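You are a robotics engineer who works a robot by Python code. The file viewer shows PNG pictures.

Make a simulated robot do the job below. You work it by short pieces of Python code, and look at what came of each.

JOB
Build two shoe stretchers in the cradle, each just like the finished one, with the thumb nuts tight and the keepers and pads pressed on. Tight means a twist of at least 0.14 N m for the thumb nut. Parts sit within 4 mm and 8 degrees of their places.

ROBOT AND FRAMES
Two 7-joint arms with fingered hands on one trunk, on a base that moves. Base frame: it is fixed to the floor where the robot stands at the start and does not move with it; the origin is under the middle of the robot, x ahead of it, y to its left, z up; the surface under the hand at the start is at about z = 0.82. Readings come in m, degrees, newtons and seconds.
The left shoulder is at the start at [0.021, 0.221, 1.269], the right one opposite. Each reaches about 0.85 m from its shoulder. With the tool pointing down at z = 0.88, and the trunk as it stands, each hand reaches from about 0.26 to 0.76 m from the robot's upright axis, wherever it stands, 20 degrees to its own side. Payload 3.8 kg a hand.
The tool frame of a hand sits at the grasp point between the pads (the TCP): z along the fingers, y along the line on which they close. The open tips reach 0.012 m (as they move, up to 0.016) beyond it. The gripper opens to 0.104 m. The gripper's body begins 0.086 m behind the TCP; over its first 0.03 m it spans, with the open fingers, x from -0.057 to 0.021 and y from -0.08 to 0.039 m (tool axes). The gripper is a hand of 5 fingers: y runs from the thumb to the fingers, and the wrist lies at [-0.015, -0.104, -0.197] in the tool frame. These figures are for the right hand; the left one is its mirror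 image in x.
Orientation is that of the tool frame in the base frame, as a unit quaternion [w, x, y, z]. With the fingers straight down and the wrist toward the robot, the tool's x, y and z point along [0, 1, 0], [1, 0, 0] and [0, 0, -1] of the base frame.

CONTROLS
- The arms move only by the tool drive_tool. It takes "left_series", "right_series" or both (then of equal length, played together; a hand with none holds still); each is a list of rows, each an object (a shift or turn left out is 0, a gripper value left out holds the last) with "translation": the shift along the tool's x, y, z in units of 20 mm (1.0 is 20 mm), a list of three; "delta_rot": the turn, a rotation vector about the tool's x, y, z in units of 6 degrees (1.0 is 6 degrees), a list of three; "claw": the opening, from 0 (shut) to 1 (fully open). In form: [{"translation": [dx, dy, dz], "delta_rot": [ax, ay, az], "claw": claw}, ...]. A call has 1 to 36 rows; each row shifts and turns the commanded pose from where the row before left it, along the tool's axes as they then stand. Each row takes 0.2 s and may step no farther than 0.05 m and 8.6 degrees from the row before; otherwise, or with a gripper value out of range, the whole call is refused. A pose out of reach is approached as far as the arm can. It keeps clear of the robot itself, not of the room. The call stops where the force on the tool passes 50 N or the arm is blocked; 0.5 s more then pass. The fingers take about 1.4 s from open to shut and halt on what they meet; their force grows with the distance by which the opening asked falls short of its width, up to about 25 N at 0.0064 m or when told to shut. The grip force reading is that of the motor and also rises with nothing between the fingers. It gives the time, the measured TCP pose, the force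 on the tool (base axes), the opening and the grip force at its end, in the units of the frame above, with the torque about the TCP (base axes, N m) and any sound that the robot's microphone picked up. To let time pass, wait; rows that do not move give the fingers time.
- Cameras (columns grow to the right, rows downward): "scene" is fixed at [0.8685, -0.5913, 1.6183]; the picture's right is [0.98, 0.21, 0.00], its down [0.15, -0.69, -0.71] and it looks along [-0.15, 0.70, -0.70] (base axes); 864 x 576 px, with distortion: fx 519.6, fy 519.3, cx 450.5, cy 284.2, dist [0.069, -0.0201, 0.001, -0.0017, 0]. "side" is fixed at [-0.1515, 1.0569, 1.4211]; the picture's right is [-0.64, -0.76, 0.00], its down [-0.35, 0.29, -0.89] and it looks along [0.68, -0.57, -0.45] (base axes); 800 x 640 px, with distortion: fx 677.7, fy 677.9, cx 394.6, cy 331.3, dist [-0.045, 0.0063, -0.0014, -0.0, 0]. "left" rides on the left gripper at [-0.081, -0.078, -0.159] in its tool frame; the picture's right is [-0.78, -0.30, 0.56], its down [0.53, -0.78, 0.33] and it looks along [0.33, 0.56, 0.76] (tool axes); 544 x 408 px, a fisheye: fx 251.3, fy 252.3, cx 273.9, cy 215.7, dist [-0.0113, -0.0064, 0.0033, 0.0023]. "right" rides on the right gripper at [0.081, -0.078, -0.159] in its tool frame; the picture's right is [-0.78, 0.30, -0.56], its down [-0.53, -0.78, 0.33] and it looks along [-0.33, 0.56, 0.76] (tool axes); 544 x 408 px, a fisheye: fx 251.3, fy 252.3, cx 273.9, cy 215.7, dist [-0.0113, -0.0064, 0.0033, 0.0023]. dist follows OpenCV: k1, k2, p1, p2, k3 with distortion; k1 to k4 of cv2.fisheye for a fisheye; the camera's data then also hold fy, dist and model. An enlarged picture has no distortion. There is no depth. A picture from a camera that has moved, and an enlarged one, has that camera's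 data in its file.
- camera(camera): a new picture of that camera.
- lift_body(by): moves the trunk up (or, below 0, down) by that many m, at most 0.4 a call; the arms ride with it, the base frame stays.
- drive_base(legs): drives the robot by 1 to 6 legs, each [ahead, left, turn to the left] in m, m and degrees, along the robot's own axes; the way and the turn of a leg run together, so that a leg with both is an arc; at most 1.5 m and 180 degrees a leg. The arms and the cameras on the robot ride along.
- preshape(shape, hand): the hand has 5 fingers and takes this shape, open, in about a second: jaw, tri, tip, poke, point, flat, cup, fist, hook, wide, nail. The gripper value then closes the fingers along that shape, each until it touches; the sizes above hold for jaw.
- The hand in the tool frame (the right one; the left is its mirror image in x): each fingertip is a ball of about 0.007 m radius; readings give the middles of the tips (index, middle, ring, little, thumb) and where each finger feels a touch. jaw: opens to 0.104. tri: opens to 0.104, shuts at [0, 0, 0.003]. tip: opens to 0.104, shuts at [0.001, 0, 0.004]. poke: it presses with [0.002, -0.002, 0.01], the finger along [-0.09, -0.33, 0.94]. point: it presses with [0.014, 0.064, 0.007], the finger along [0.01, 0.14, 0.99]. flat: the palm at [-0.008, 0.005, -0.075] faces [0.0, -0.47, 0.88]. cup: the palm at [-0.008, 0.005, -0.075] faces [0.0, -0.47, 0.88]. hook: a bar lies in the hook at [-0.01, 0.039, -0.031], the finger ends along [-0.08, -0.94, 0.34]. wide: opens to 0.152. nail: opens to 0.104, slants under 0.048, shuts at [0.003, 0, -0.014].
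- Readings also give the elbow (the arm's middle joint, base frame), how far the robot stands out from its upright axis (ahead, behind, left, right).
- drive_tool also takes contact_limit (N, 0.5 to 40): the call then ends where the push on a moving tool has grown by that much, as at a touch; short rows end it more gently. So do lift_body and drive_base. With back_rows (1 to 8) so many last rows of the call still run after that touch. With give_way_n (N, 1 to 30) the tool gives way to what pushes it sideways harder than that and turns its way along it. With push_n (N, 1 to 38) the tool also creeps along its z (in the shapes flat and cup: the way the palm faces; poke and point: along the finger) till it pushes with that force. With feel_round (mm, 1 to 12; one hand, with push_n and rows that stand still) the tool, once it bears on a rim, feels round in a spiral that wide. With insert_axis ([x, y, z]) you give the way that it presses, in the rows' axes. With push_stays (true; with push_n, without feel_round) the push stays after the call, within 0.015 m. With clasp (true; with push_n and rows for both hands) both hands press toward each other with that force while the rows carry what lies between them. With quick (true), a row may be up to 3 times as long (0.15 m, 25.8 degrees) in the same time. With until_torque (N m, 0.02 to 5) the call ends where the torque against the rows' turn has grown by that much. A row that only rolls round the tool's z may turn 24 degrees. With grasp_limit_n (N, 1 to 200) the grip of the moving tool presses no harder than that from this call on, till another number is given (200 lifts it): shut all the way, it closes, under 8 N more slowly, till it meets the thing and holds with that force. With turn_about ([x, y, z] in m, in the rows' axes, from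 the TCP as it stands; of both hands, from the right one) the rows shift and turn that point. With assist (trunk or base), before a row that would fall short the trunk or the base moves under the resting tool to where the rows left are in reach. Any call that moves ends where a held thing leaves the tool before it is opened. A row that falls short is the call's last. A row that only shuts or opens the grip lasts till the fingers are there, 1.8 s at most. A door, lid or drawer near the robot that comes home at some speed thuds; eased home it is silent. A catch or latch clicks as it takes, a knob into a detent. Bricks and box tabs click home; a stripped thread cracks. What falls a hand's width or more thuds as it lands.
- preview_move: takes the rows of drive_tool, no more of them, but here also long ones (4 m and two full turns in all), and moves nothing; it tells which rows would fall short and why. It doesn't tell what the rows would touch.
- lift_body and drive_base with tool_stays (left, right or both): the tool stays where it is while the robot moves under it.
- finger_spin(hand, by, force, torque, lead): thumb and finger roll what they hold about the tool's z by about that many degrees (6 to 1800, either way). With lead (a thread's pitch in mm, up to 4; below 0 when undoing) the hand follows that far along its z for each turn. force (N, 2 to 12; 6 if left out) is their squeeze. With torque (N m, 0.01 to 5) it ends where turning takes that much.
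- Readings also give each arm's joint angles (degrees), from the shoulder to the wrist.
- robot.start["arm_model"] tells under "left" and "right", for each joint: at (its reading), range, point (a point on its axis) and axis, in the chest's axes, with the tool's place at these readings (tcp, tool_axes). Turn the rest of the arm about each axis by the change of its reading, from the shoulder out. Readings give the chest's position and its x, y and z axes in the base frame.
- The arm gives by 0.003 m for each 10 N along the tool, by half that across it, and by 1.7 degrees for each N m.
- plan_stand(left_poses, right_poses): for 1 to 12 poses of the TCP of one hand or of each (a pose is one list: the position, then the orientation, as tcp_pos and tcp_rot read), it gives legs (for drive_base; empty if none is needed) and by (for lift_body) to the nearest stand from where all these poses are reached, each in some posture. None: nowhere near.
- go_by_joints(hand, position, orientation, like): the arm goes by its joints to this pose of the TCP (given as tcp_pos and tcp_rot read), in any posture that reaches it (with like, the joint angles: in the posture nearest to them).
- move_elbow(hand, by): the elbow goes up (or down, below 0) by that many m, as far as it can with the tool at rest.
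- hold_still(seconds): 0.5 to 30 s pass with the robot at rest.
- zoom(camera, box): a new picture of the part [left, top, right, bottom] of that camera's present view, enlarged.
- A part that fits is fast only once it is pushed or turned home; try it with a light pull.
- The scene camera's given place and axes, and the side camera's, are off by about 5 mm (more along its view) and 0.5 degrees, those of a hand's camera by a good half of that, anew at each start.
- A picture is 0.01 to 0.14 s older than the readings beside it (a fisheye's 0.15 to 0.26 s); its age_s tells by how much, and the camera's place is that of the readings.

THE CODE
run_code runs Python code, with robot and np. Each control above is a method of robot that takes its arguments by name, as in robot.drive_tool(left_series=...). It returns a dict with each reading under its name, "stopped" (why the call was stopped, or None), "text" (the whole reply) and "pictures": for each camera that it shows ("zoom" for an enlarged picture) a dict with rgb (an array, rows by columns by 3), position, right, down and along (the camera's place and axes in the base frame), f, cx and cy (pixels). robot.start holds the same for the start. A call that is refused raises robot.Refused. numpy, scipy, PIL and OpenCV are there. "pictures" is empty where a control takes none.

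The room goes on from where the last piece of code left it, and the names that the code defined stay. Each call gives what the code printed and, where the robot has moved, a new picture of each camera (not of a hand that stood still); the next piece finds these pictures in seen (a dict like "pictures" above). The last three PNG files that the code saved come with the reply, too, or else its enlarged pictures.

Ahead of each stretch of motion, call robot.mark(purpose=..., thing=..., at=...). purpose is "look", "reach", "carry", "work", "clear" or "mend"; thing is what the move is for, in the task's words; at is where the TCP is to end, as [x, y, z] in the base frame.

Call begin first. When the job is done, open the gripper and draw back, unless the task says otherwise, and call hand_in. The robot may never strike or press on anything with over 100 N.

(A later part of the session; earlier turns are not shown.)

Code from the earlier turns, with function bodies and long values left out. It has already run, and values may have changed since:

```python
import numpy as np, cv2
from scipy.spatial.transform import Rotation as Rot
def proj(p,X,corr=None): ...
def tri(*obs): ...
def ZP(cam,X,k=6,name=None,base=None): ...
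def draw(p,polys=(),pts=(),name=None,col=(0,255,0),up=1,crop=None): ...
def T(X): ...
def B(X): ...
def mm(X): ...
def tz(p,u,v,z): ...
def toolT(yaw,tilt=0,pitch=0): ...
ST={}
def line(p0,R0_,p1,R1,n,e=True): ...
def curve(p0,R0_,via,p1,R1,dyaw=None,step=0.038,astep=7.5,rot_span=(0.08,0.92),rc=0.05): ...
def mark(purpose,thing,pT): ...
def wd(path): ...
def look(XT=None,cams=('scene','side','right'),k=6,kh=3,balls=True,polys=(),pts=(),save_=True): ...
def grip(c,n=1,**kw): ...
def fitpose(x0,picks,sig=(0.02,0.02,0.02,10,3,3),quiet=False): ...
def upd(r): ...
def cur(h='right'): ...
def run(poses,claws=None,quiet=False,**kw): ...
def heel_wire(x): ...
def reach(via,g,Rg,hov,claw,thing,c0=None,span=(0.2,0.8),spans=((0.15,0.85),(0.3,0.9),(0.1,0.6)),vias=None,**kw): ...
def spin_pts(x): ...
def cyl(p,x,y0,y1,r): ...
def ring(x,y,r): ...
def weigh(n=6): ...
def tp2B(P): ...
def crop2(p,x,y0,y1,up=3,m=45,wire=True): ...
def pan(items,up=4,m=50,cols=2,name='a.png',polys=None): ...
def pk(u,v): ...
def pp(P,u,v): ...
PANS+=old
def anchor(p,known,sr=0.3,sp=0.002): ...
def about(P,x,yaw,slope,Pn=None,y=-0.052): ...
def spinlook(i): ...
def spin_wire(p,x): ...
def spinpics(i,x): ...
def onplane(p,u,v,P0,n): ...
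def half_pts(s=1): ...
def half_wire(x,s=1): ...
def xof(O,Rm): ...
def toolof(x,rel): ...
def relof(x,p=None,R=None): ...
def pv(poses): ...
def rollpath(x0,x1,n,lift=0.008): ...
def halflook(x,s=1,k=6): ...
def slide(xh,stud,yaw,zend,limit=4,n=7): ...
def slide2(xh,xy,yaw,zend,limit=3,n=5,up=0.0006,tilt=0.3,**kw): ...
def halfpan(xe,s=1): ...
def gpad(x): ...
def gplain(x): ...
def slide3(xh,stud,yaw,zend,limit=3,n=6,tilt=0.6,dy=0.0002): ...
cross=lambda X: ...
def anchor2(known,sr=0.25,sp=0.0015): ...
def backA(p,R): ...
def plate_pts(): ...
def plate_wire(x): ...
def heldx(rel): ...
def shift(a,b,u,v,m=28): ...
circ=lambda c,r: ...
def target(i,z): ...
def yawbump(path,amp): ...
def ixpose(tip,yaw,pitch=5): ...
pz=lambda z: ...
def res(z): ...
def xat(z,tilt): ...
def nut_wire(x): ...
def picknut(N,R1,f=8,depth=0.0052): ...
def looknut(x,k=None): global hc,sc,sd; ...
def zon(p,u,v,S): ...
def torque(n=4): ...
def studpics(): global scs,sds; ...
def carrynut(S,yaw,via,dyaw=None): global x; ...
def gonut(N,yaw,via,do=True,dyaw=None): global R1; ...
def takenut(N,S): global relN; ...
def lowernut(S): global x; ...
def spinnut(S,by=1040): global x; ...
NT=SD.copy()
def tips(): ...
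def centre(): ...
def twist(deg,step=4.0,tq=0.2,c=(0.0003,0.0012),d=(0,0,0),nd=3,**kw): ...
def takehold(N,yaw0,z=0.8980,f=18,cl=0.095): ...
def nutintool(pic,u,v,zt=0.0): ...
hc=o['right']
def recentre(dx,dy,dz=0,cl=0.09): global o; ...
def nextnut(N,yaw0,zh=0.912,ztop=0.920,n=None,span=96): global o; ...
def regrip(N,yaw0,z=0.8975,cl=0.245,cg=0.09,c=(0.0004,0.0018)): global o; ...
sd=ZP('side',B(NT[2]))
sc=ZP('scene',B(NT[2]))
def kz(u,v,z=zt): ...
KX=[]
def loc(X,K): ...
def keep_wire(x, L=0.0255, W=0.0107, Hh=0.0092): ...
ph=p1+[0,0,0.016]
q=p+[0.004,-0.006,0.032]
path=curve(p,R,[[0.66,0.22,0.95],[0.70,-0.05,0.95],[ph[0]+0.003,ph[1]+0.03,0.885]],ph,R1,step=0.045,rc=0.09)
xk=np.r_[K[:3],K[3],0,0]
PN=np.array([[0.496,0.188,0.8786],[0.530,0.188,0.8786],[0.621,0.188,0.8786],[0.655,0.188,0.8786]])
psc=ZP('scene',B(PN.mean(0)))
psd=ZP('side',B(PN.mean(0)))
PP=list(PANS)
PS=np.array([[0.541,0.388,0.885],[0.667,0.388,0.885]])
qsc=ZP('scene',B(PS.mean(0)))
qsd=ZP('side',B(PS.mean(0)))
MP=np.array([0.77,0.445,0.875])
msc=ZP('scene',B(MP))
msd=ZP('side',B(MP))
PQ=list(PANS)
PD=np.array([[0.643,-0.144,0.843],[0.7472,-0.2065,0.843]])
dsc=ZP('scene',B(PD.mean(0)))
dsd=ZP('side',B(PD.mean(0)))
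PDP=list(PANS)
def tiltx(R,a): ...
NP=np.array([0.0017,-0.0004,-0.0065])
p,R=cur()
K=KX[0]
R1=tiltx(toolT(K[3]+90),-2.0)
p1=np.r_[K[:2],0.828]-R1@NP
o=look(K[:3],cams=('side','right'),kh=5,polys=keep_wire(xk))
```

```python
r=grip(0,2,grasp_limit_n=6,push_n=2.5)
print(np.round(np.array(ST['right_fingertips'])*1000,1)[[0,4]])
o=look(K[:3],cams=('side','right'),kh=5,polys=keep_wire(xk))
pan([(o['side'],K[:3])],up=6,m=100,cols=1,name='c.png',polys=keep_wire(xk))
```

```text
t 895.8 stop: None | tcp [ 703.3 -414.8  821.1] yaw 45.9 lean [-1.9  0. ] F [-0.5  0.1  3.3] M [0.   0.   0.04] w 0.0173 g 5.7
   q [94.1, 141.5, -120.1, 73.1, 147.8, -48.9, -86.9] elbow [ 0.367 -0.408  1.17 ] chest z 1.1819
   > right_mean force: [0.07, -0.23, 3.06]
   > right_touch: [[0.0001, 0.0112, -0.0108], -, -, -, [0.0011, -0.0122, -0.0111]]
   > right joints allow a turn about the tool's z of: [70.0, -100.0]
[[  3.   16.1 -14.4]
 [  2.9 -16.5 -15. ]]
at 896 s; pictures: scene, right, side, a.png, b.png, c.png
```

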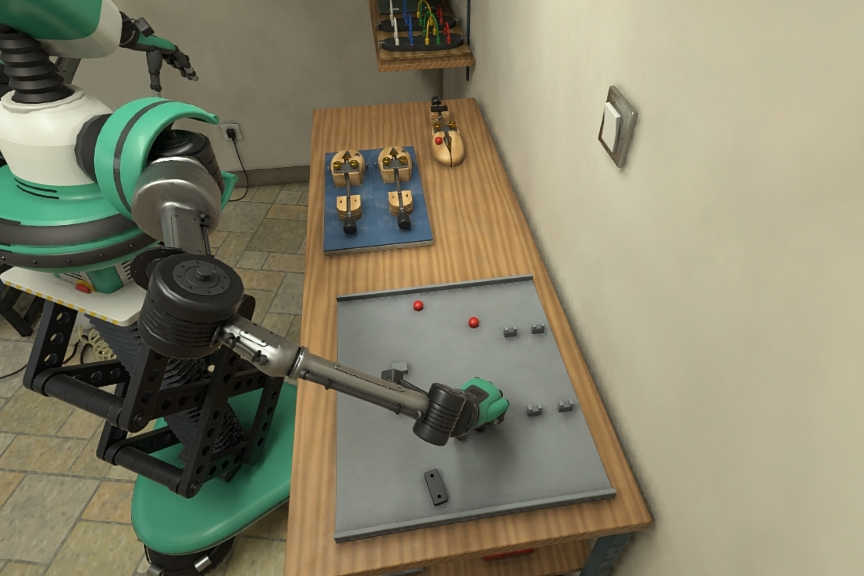

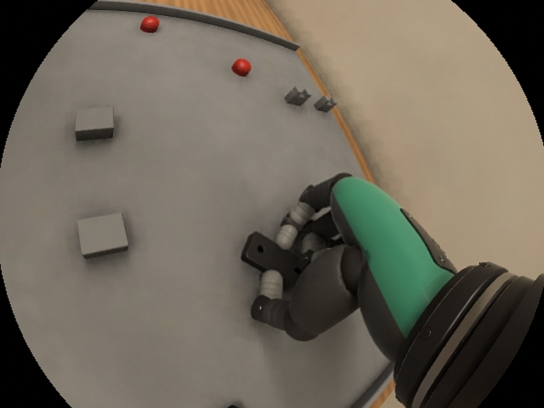

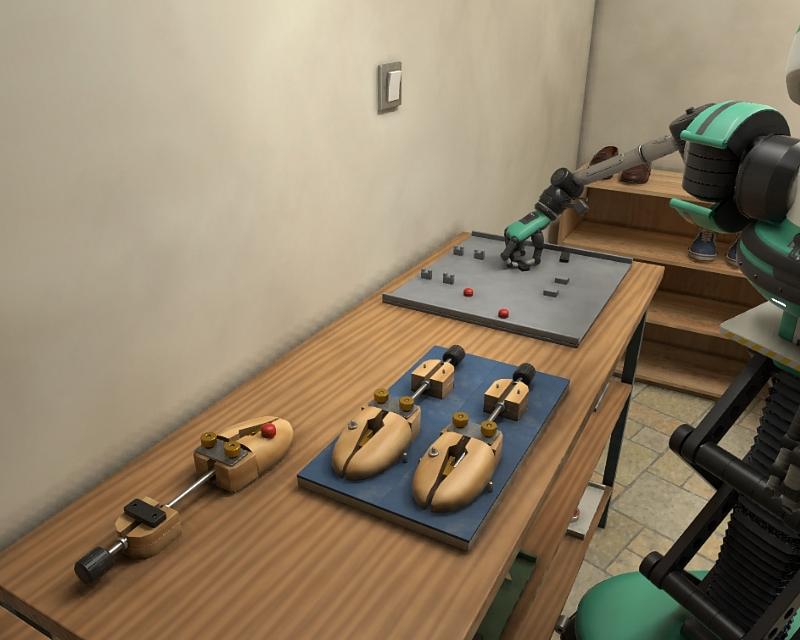

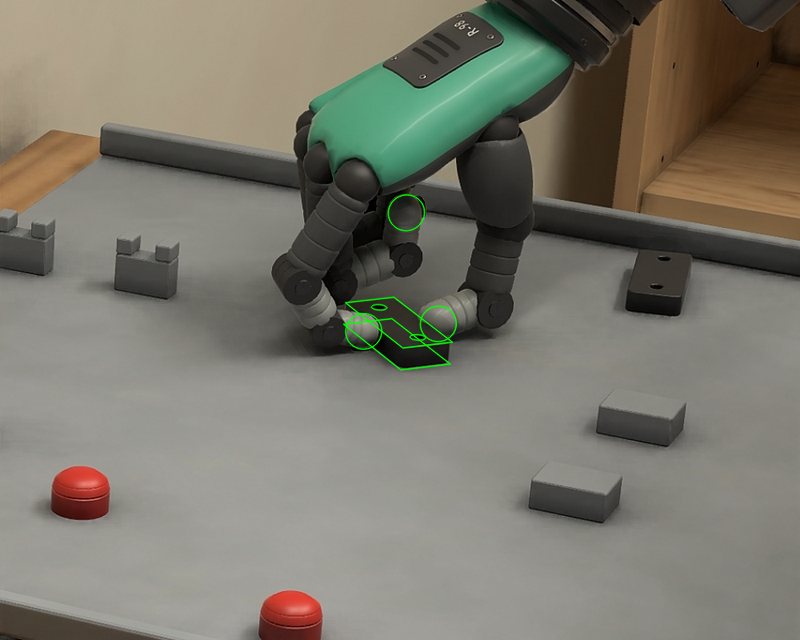

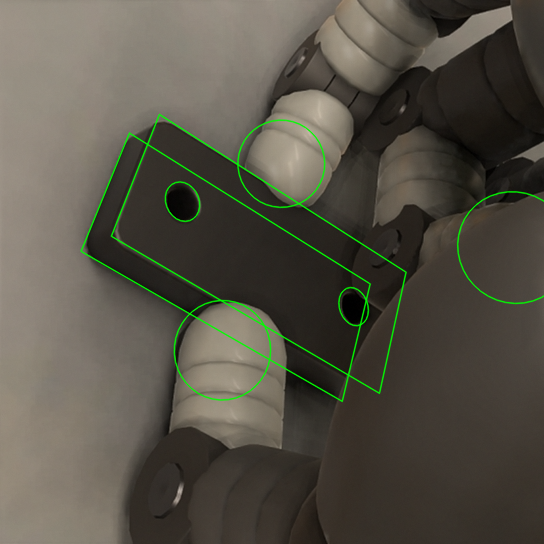

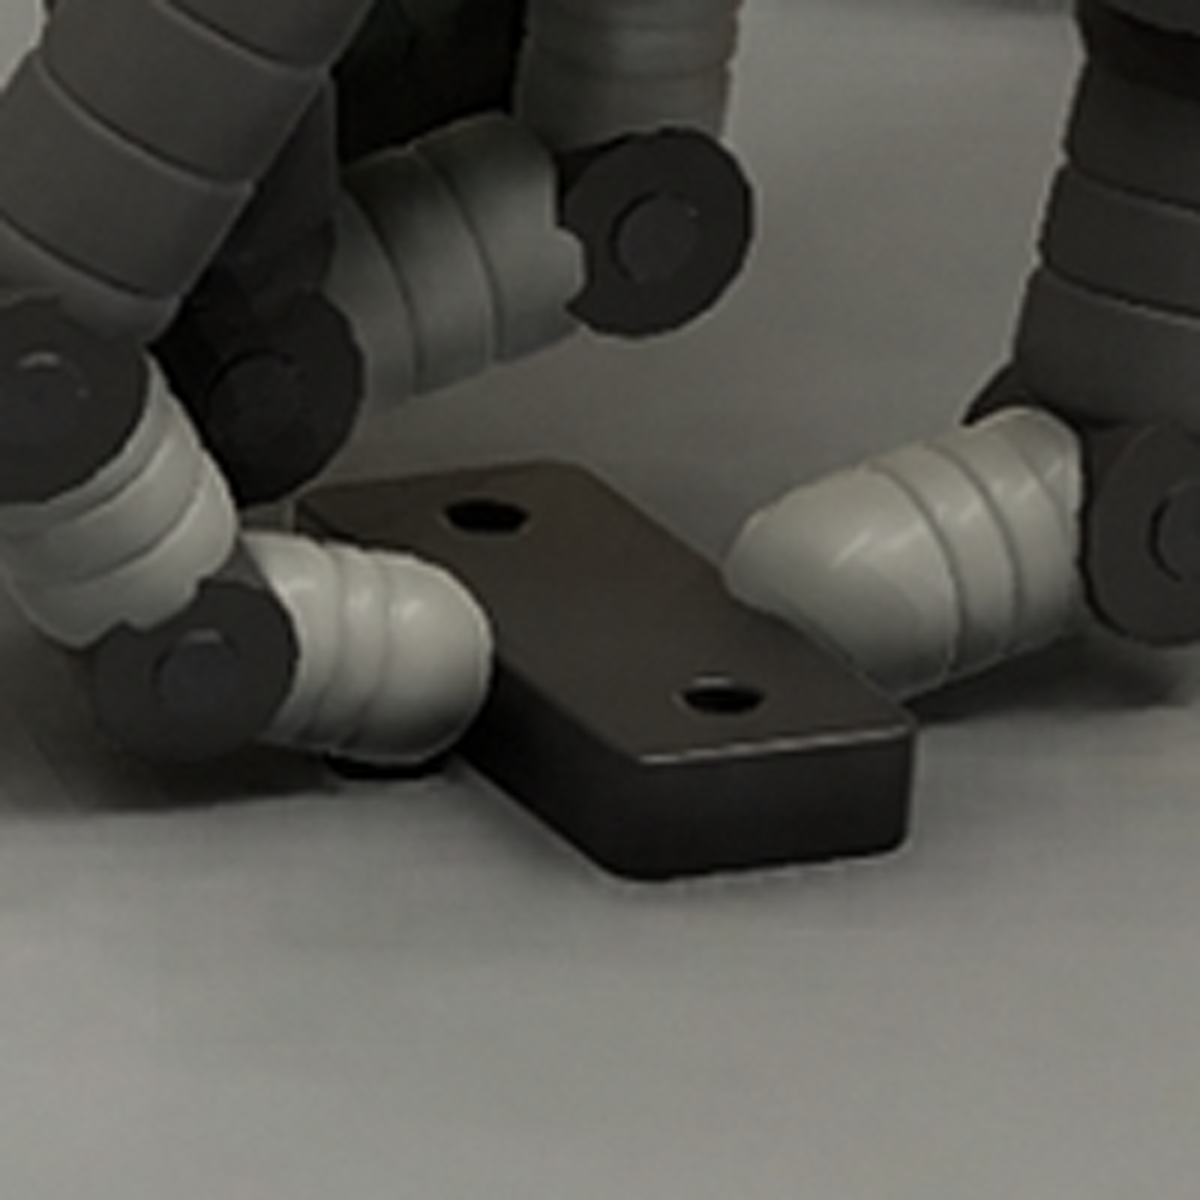

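```python
relK=relof(xk)
def target_keeper(i,z):
    a,b=PN[2*i],PN[2*i+1]; d=b-a; return np.r_[(a[:2]+b[:2])/2,z,np.degrees(np.arctan2(d[1],d[0])),0,0]
def held_ok(lo=0.012,hi=0.024):
    t=ST.get('right_touch'); return bool(t and t[0] is not None and t[4] is not None and lo<ST['right_gripper_width']<hi)
def lookkeeper(x,i):
    global sc,sd,hc
    c=x[:3]-[0,0,0.008]
    sc=ZP('scene',B(c)); sd=ZP('side',B(c)); hc=ZP('right',B(c),4)
    W=keep_wire(x)+[circ(s,0.001) for s in PN[2*i:2*i+2]]
    pan([(sc,c),(sd,c)],up=3,m=140,cols=2,name='a.png',polys=W); draw(hc,W,name='b.png')
xt=target_keeper(1,0.896); pe,Re=toolof(xt,relK)
p,R=cur(); q=p+[0,0,0.028]
path=curve(q,R,[[0.705,-0.36,0.90],[0.70,-0.1,0.93],[pe[0]+0.012,pe[1]-0.05,0.925]],pe,Re,step=0.04,rc=0.09)
ok=pv([(p+[0,0,0.008],R),(q,R)]+path+[(pe-[0,0,0.018],Re)]); print(len(path),min(wd(path)),max(wd(path)))
if ok:
    mark('carry','keeper',pe-[0,0,0.015])
    r=run([(p+[0,0,0.004],R),(p+[0,0,0.011],R),(p+[0,0,0.019],R),(q,R)],grasp_limit_n=7)
    x=heldx(relK); o=look(x[:3],cams=('side','right'),kh=5,polys=keep_wire(x))
    pan([(o['side'],x[:3])],up=5,m=100,cols=1,name='c.png',polys=keep_wire(x))
```

```text
preview(25): every row is in reach
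21 0.37 0.52
t 897.0 stop: None | tcp [ 704.1 -414.7  848.5] yaw 45.9 lean [-1.9  0.1] F [-1.  -0.1 -0.1] M [-0.02 -0.    0.01] w 0.017 g 7.5
   q [90.4, 143.0, -116.1, 75.8, 147.4, -50.0, -84.4] elbow [ 0.357 -0.409  1.186] chest z 1.1819
   > right_touch: [[0.0009, 0.0102, -0.0113], -, -, -, [0.0011, -0.0113, -0.0119]]
   > right joints allow a turn about the tool's z of: [240.0, -100.0]
at 897 s; pictures: scene, right, side, a.png, b.png, c.png
```

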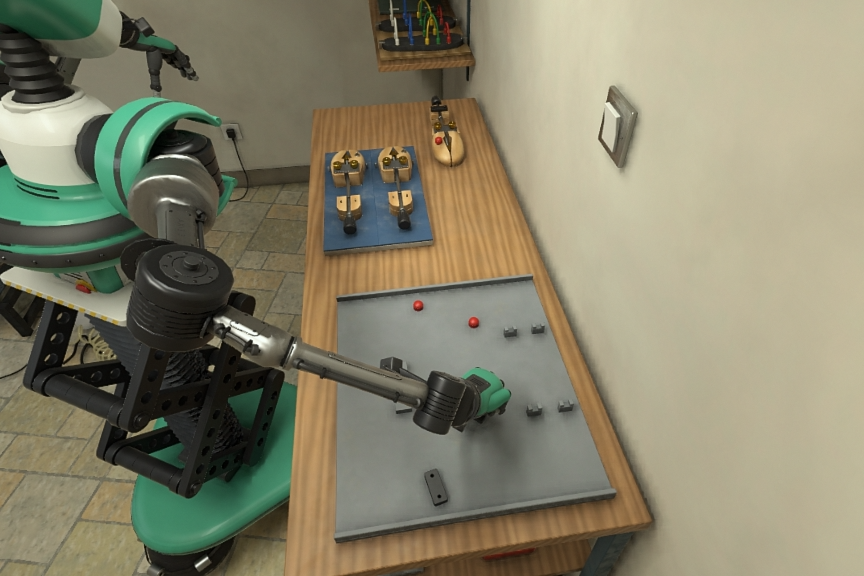

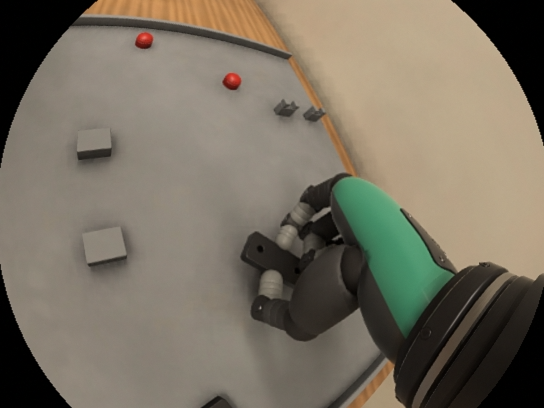

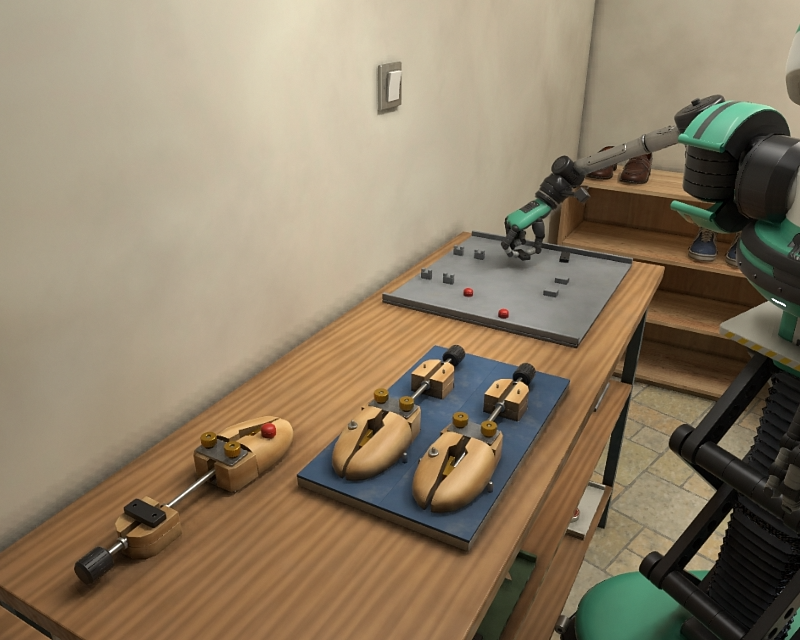

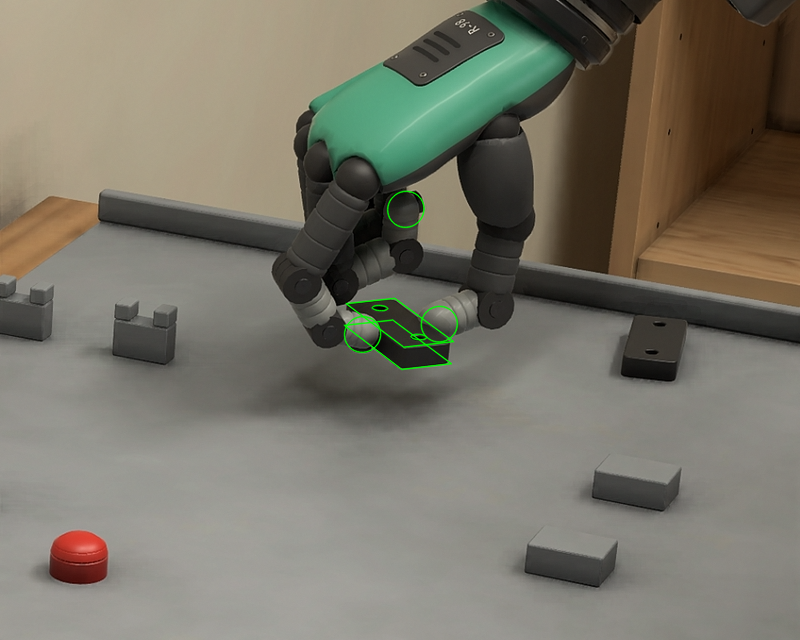

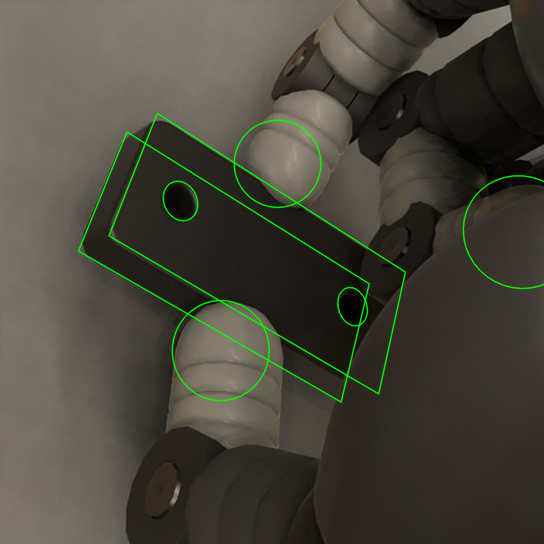

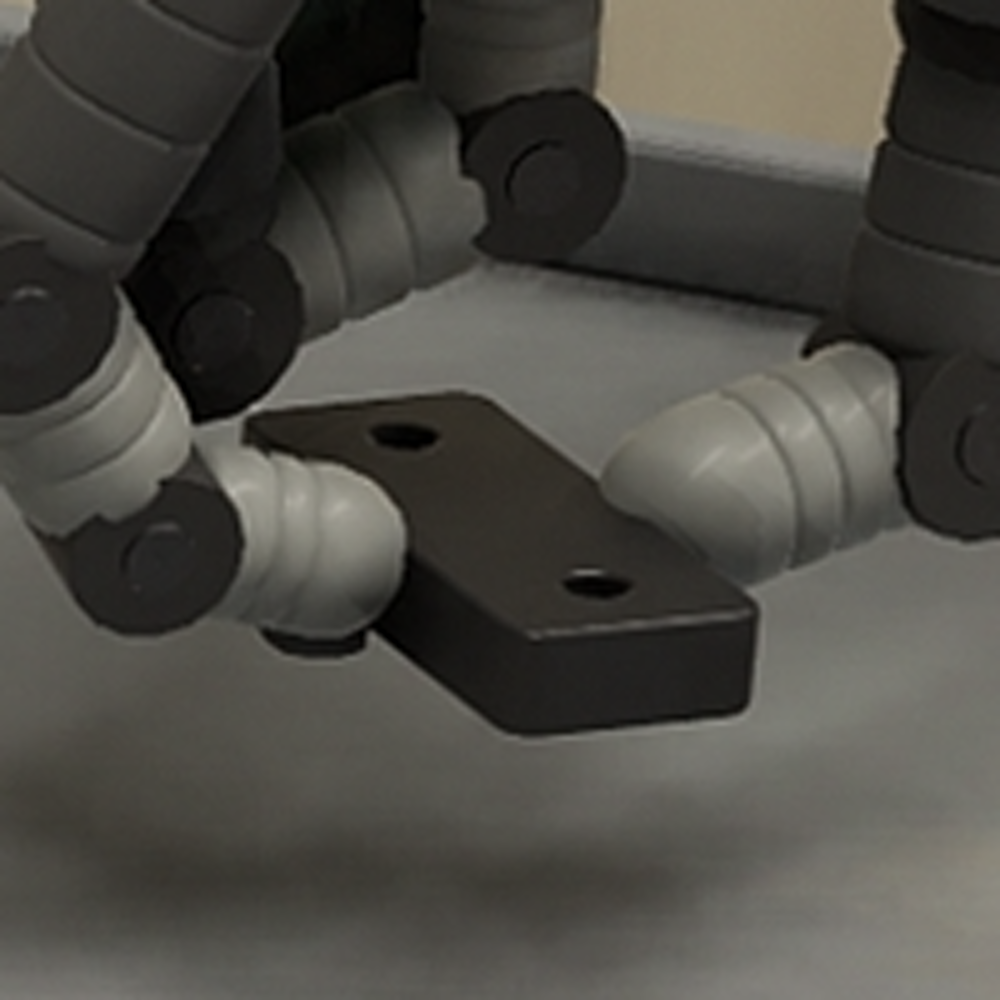

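```python
p,R=cur()
path=curve(p,R,[[0.705,-0.36,0.90],[0.70,-0.1,0.93],[pe[0]+0.012,pe[1]-0.05,0.925]],pe,Re,step=0.04,rc=0.09)
r=run(path+[path[-1]]*2)
x=heldx(relK); print(mm(x[:3]),x[3:]); lookkeeper(x,1)
```

```text
t 901.8 stop: None | tcp [641.1 188.4 880.1] yaw 89.4 lean [-2.   0.1] F [-0.  -1.5 -0.3] M [ 0.05 -0.02 -0.05] w 0.0171 g 6.6
   q [32.6, 83.6, -40.1, 107.7, 88.7, -40.5, -13.1] elbow [ 0.572 -0.234  1.139] chest z 1.1818
   > right_mean force: [0.22, 0.08, -0.2]
   > right_touch: [[0.0011, 0.0107, -0.0111], -, -, -, [0.0012, -0.0105, -0.0114]]
   > right joints allow a turn about the tool's z of: [170.0, -160.0]
[640.4 187.9 896.2] [-0.547   0.054   0.0217]
at 902 s; pictures: scene, right, side, a.png, b.png
```

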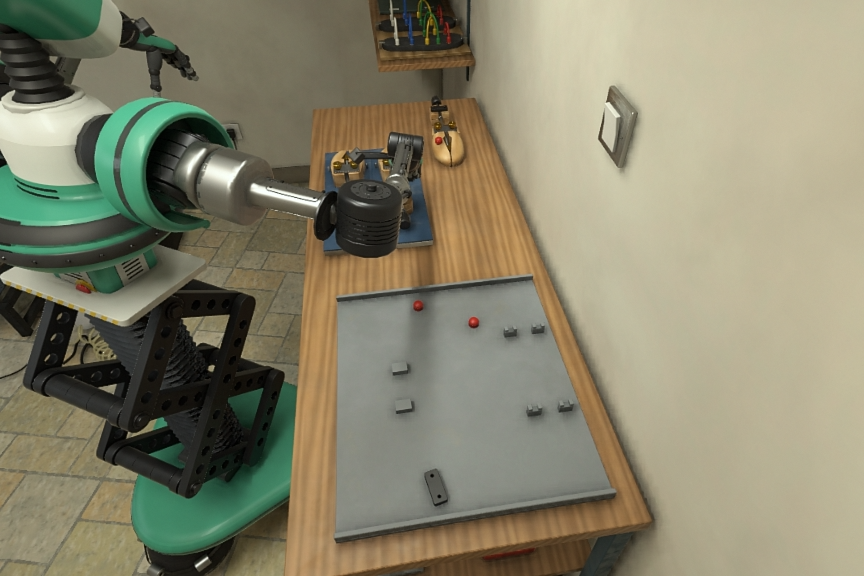

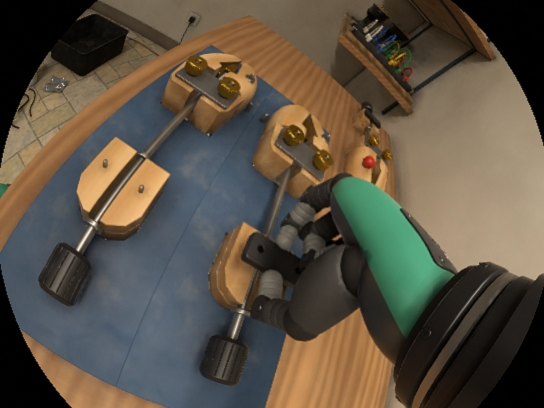

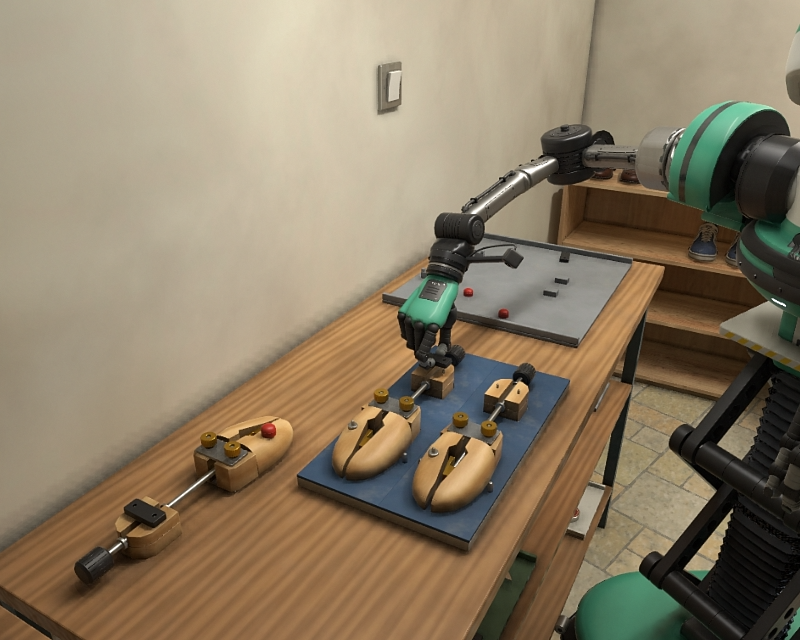

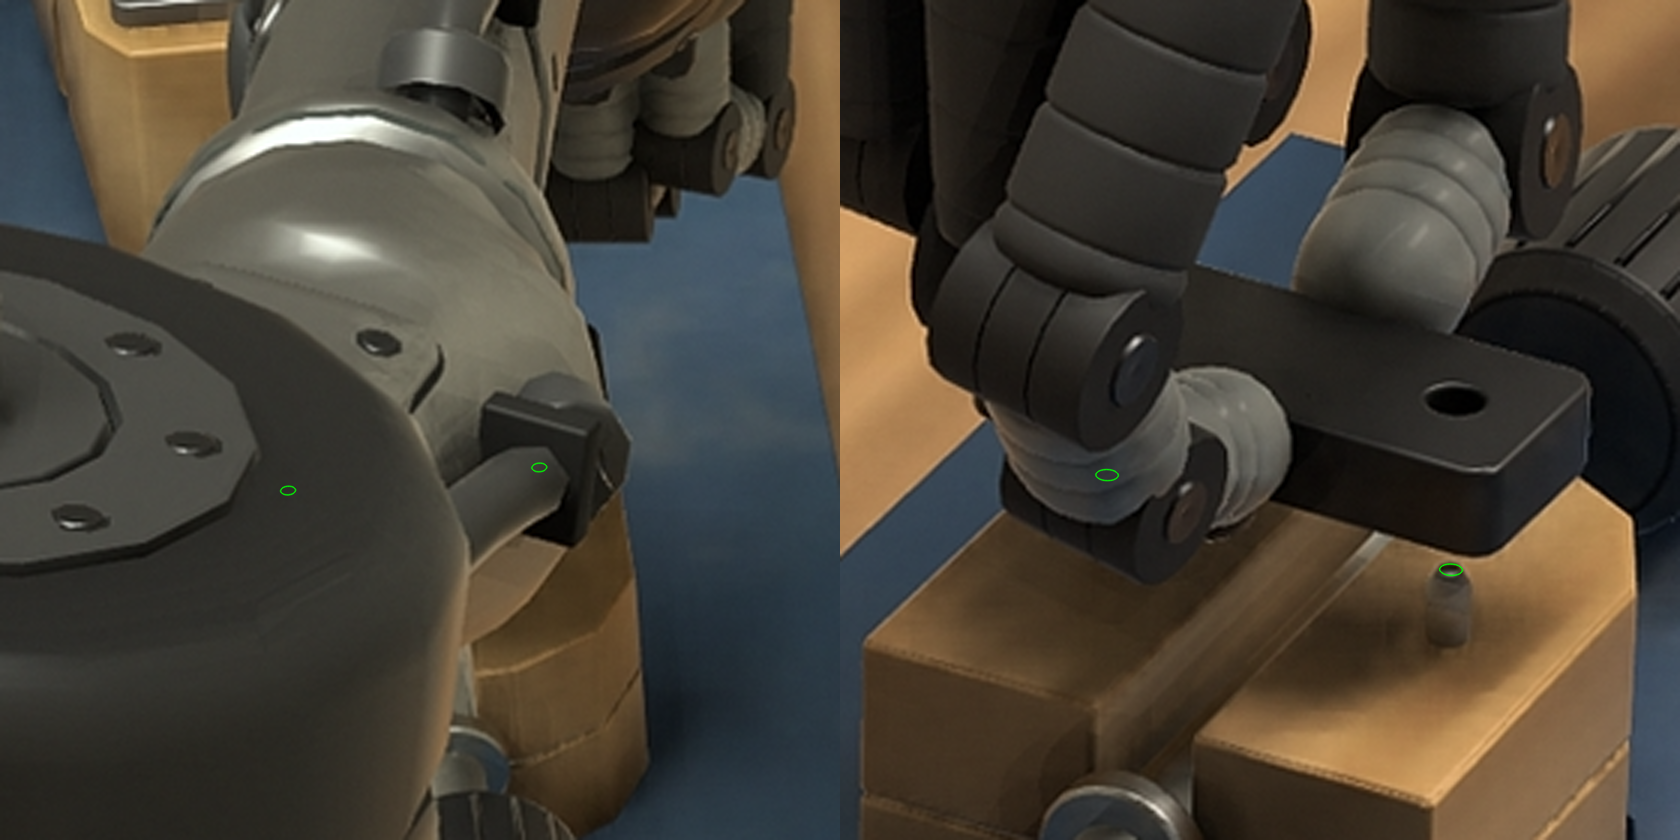

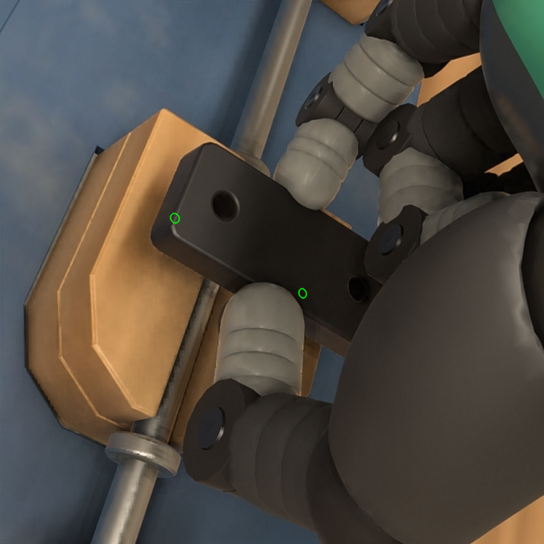

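```python
print([mm(w[0]) for w in keep_wire(x)], x)
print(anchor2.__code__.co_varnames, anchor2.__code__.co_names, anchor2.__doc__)
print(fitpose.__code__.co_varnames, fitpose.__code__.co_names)
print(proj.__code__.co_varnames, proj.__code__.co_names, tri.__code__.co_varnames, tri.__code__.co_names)
import dis
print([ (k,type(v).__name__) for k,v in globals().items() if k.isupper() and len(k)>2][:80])
```

```text
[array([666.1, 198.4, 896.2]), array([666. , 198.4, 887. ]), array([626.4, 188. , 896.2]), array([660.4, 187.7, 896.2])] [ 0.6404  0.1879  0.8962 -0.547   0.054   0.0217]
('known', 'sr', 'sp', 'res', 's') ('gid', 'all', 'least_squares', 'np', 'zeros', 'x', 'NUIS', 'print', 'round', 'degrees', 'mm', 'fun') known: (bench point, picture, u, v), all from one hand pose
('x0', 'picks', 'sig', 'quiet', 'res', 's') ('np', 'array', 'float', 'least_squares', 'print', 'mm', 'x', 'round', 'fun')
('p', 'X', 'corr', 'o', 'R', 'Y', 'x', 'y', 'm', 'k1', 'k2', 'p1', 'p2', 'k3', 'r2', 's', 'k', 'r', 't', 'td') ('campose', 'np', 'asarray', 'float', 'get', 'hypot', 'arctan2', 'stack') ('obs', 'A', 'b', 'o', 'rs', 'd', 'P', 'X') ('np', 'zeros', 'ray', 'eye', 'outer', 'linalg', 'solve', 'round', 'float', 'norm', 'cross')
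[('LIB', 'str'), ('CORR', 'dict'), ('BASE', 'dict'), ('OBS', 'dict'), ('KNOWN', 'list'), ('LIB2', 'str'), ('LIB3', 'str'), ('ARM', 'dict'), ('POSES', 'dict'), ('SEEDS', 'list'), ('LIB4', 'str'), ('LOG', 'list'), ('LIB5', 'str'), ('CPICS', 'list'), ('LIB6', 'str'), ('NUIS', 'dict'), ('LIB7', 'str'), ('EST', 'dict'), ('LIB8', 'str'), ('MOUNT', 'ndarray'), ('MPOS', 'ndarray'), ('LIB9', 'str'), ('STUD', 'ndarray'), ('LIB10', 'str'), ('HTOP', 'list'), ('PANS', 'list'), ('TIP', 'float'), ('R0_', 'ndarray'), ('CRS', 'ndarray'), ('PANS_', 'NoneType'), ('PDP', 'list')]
at 902 s; pictures: none, as the robot has not moved
```

```python
def kw_(x): return [B(w) for w in keep_wire(x)]
def lookkeeper(x,i):
    global sc,sd,hc
    c=x[:3]-[0,0,0.008]
    sc=ZP('scene',B(c)); sd=ZP('side',B(c)); hc=ZP('right',B(c),4)
    W=kw_(x)+[circ(s,0.001) for s in PN[2*i:2*i+2]]
    pan([(sc,c),(sd,c)],up=3,m=140,cols=2,name='a.png',polys=W); draw(hc,W,name='b.png')
# nut tops now, from the side camera
sdn=[ZP('side',B(NT[:2].mean(0))),ZP('side',B(NT[2:].mean(0)))]
hs=[ZP('right',B(s),6) for s in (PN[0],PN[1],NT[2],NT[3])]
pan([(hs[0],PN[0]),(hs[1],PN[1]),(hs[2],NT[2]),(hs[3],NT[3]),(sdn[1],NT[2]),(sdn[1],NT[3])],up=5,m=45,cols=3,name='c.png',polys=[circ(s,0.001) for s in PN]+[circ(s,0.0035) for s in NT]); PA=list(PANS)
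hc=ZP('right',B(x[:3]),6); sd=ZP('side',B(x[:3]))
pan([(sd,x[:3]-[0.01,0,0.008])],up=5,m=120,cols=1,name='a.png',polys=kw_(x)); PB=list(PANS)
draw(hc,kw_(x),name='b.png',up=2);
```

```text
at 902 s; pictures: c.png, a.png, b.png
```

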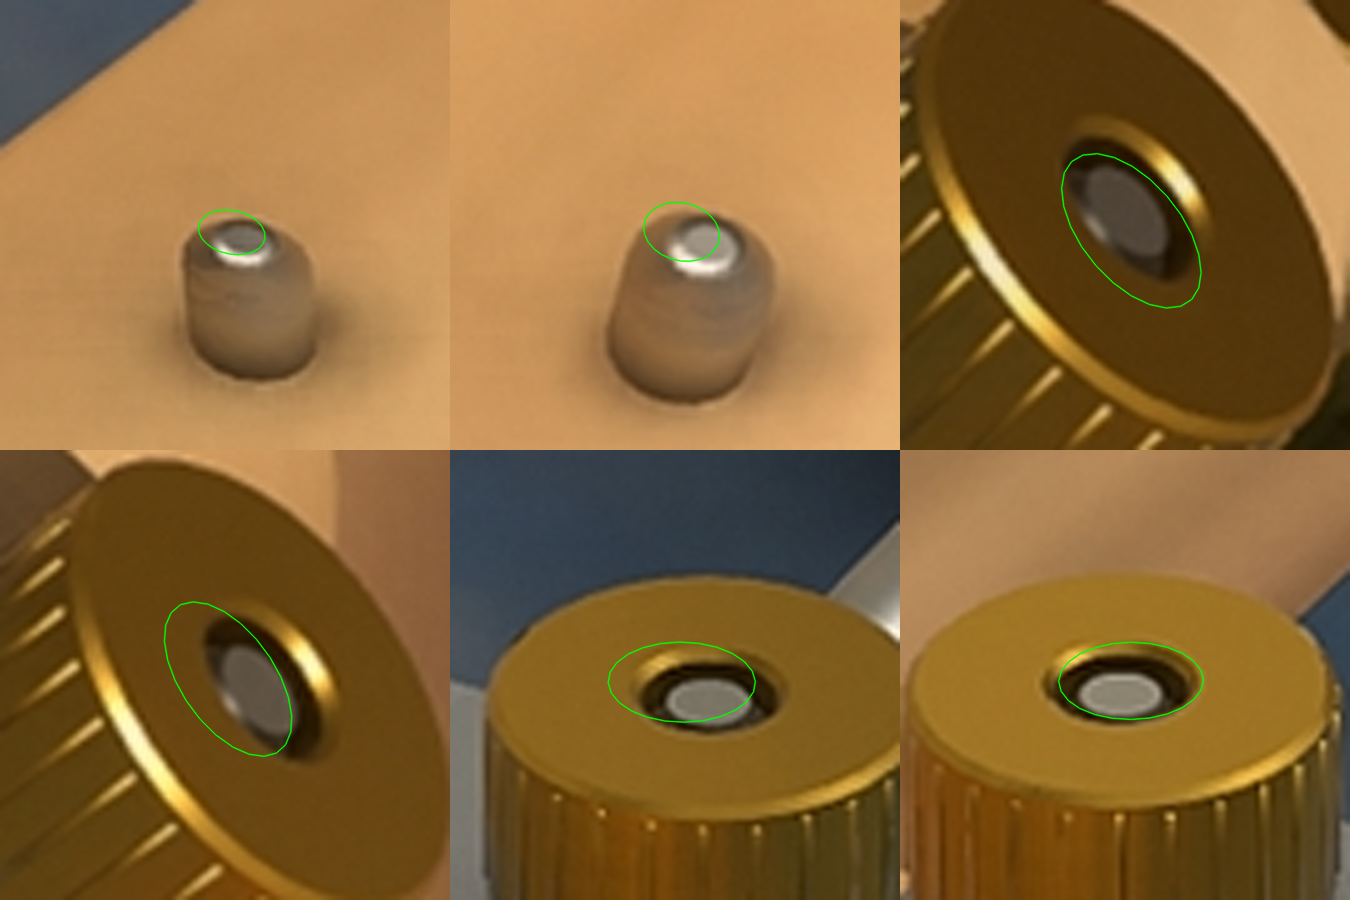

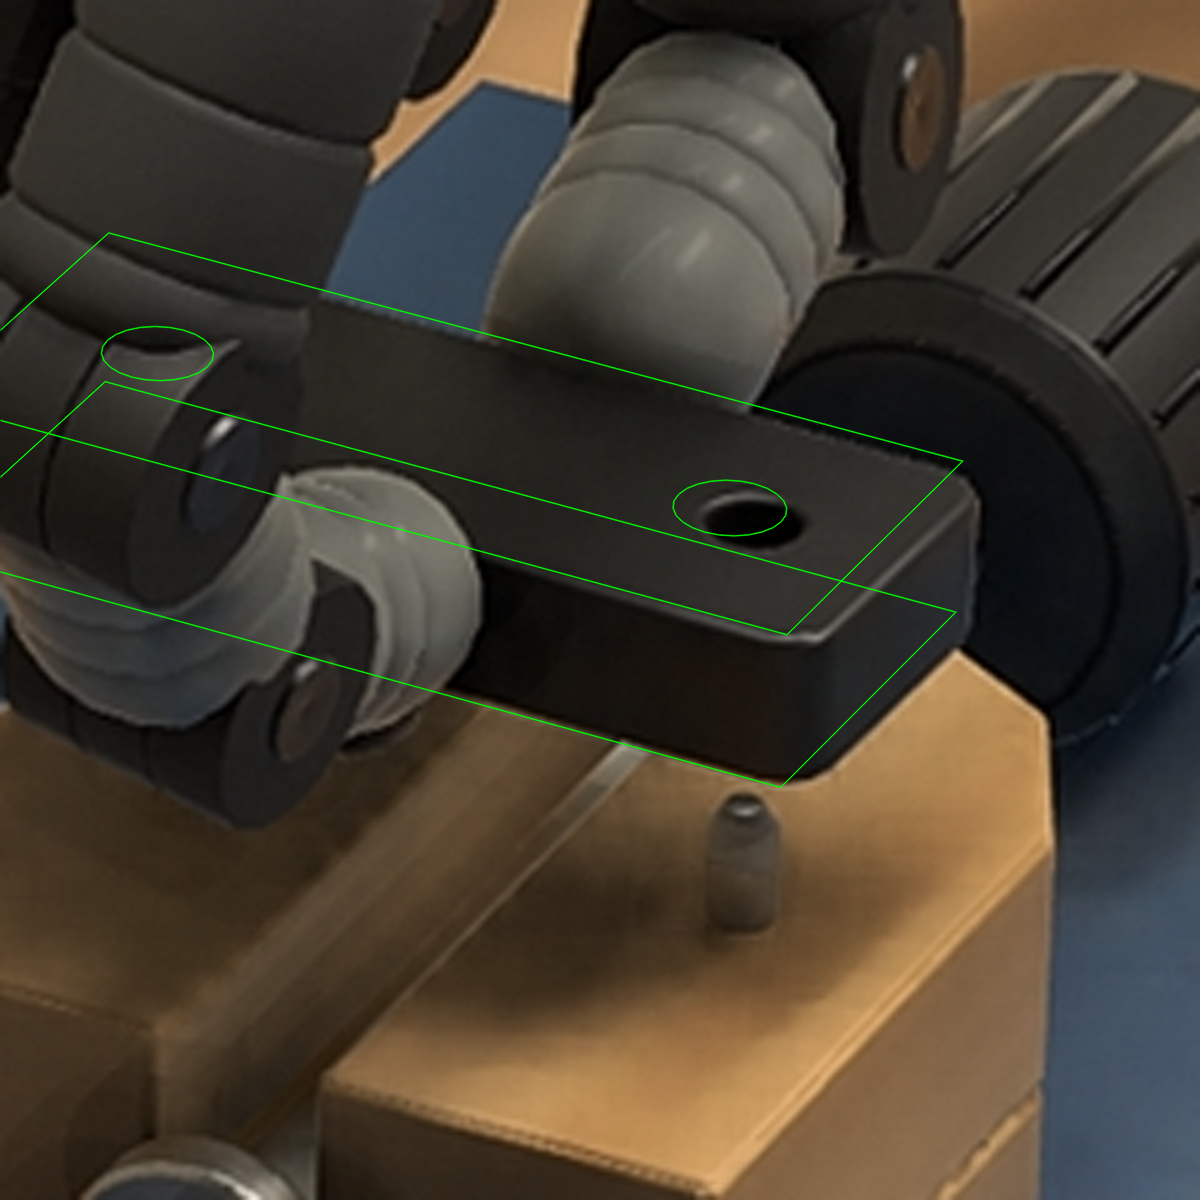

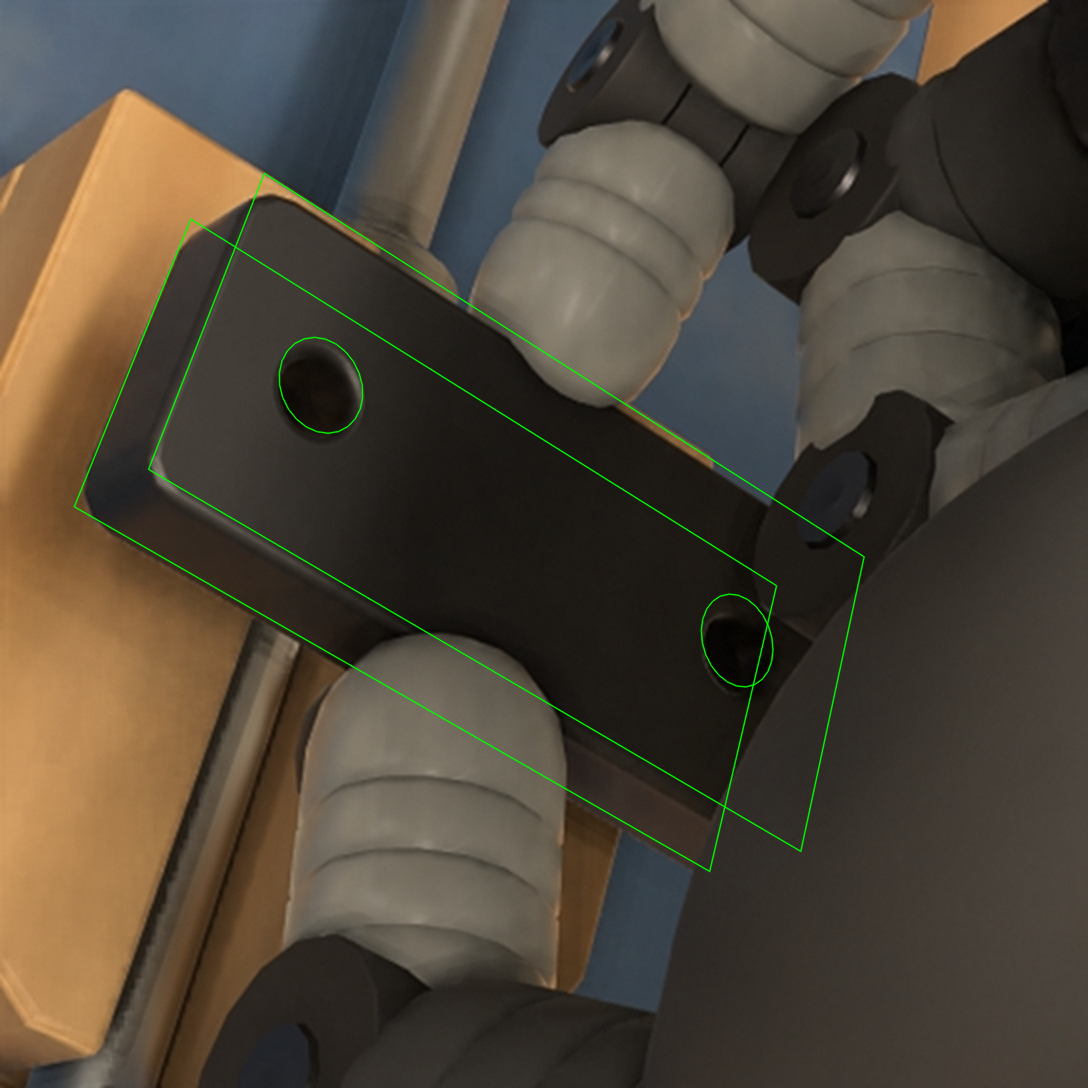

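```python
PANS[:]=PA
s2=tz(*pk(708,702),0.8971); s3=tz(*pk(1120,694),0.8971); print(mm(s2),mm(s3))
anchor2([(PN[0],*pk(244,238)),(PN[1],*pk(704,241)),(s2,*pk(1127,212)),(s3,*pk(259,690))])
PANS[:]=PB
hA=np.array([-0.017,0,0]); hB=np.array([0.017,0,0])
def P_(pt,t): return (t[0],pt,t[1],t[2])
x=heldx(relK)
xf=fitpose(x,[P_(hA,pk(752,520)),(hc,hA,319/2-0.25,392/2-0.25),(hc,hB,737/2-0.25,646/2-0.25)],sig=(0.003,0.003,0.003,2,1,1))
pan([(sd,x[:3]-[0.01,0,0.008])],up=5,m=120,cols=1,name='a.png',polys=kw_(xf)+[circ(s,0.001) for s in PN])
draw(hc,kw_(xf)+[circ(s,0.001) for s in PN],name='b.png',up=2);
print(mm(target_keeper(1,0.896)[:3]),target_keeper(1,0.896)[3])
```

```text
[617.5 322.3 897.1] [659.5 321.6 897.1]
anchor [-0.11 -0.14  0.11] [-0.8 -0.5  0.9] res [ 0.   0.   0.1 -0.2 -0.3 -0.2  0.2  0.4]
pose [639.4 187.4 895.5] [-0.39  0.05  0.23] res [-0.2 -0.1 -0.2 -0.1  0.1  0. ]
[638.5 188.6 896. ] -0.37820618192416805
at 902 s; pictures: a.png, b.png
```

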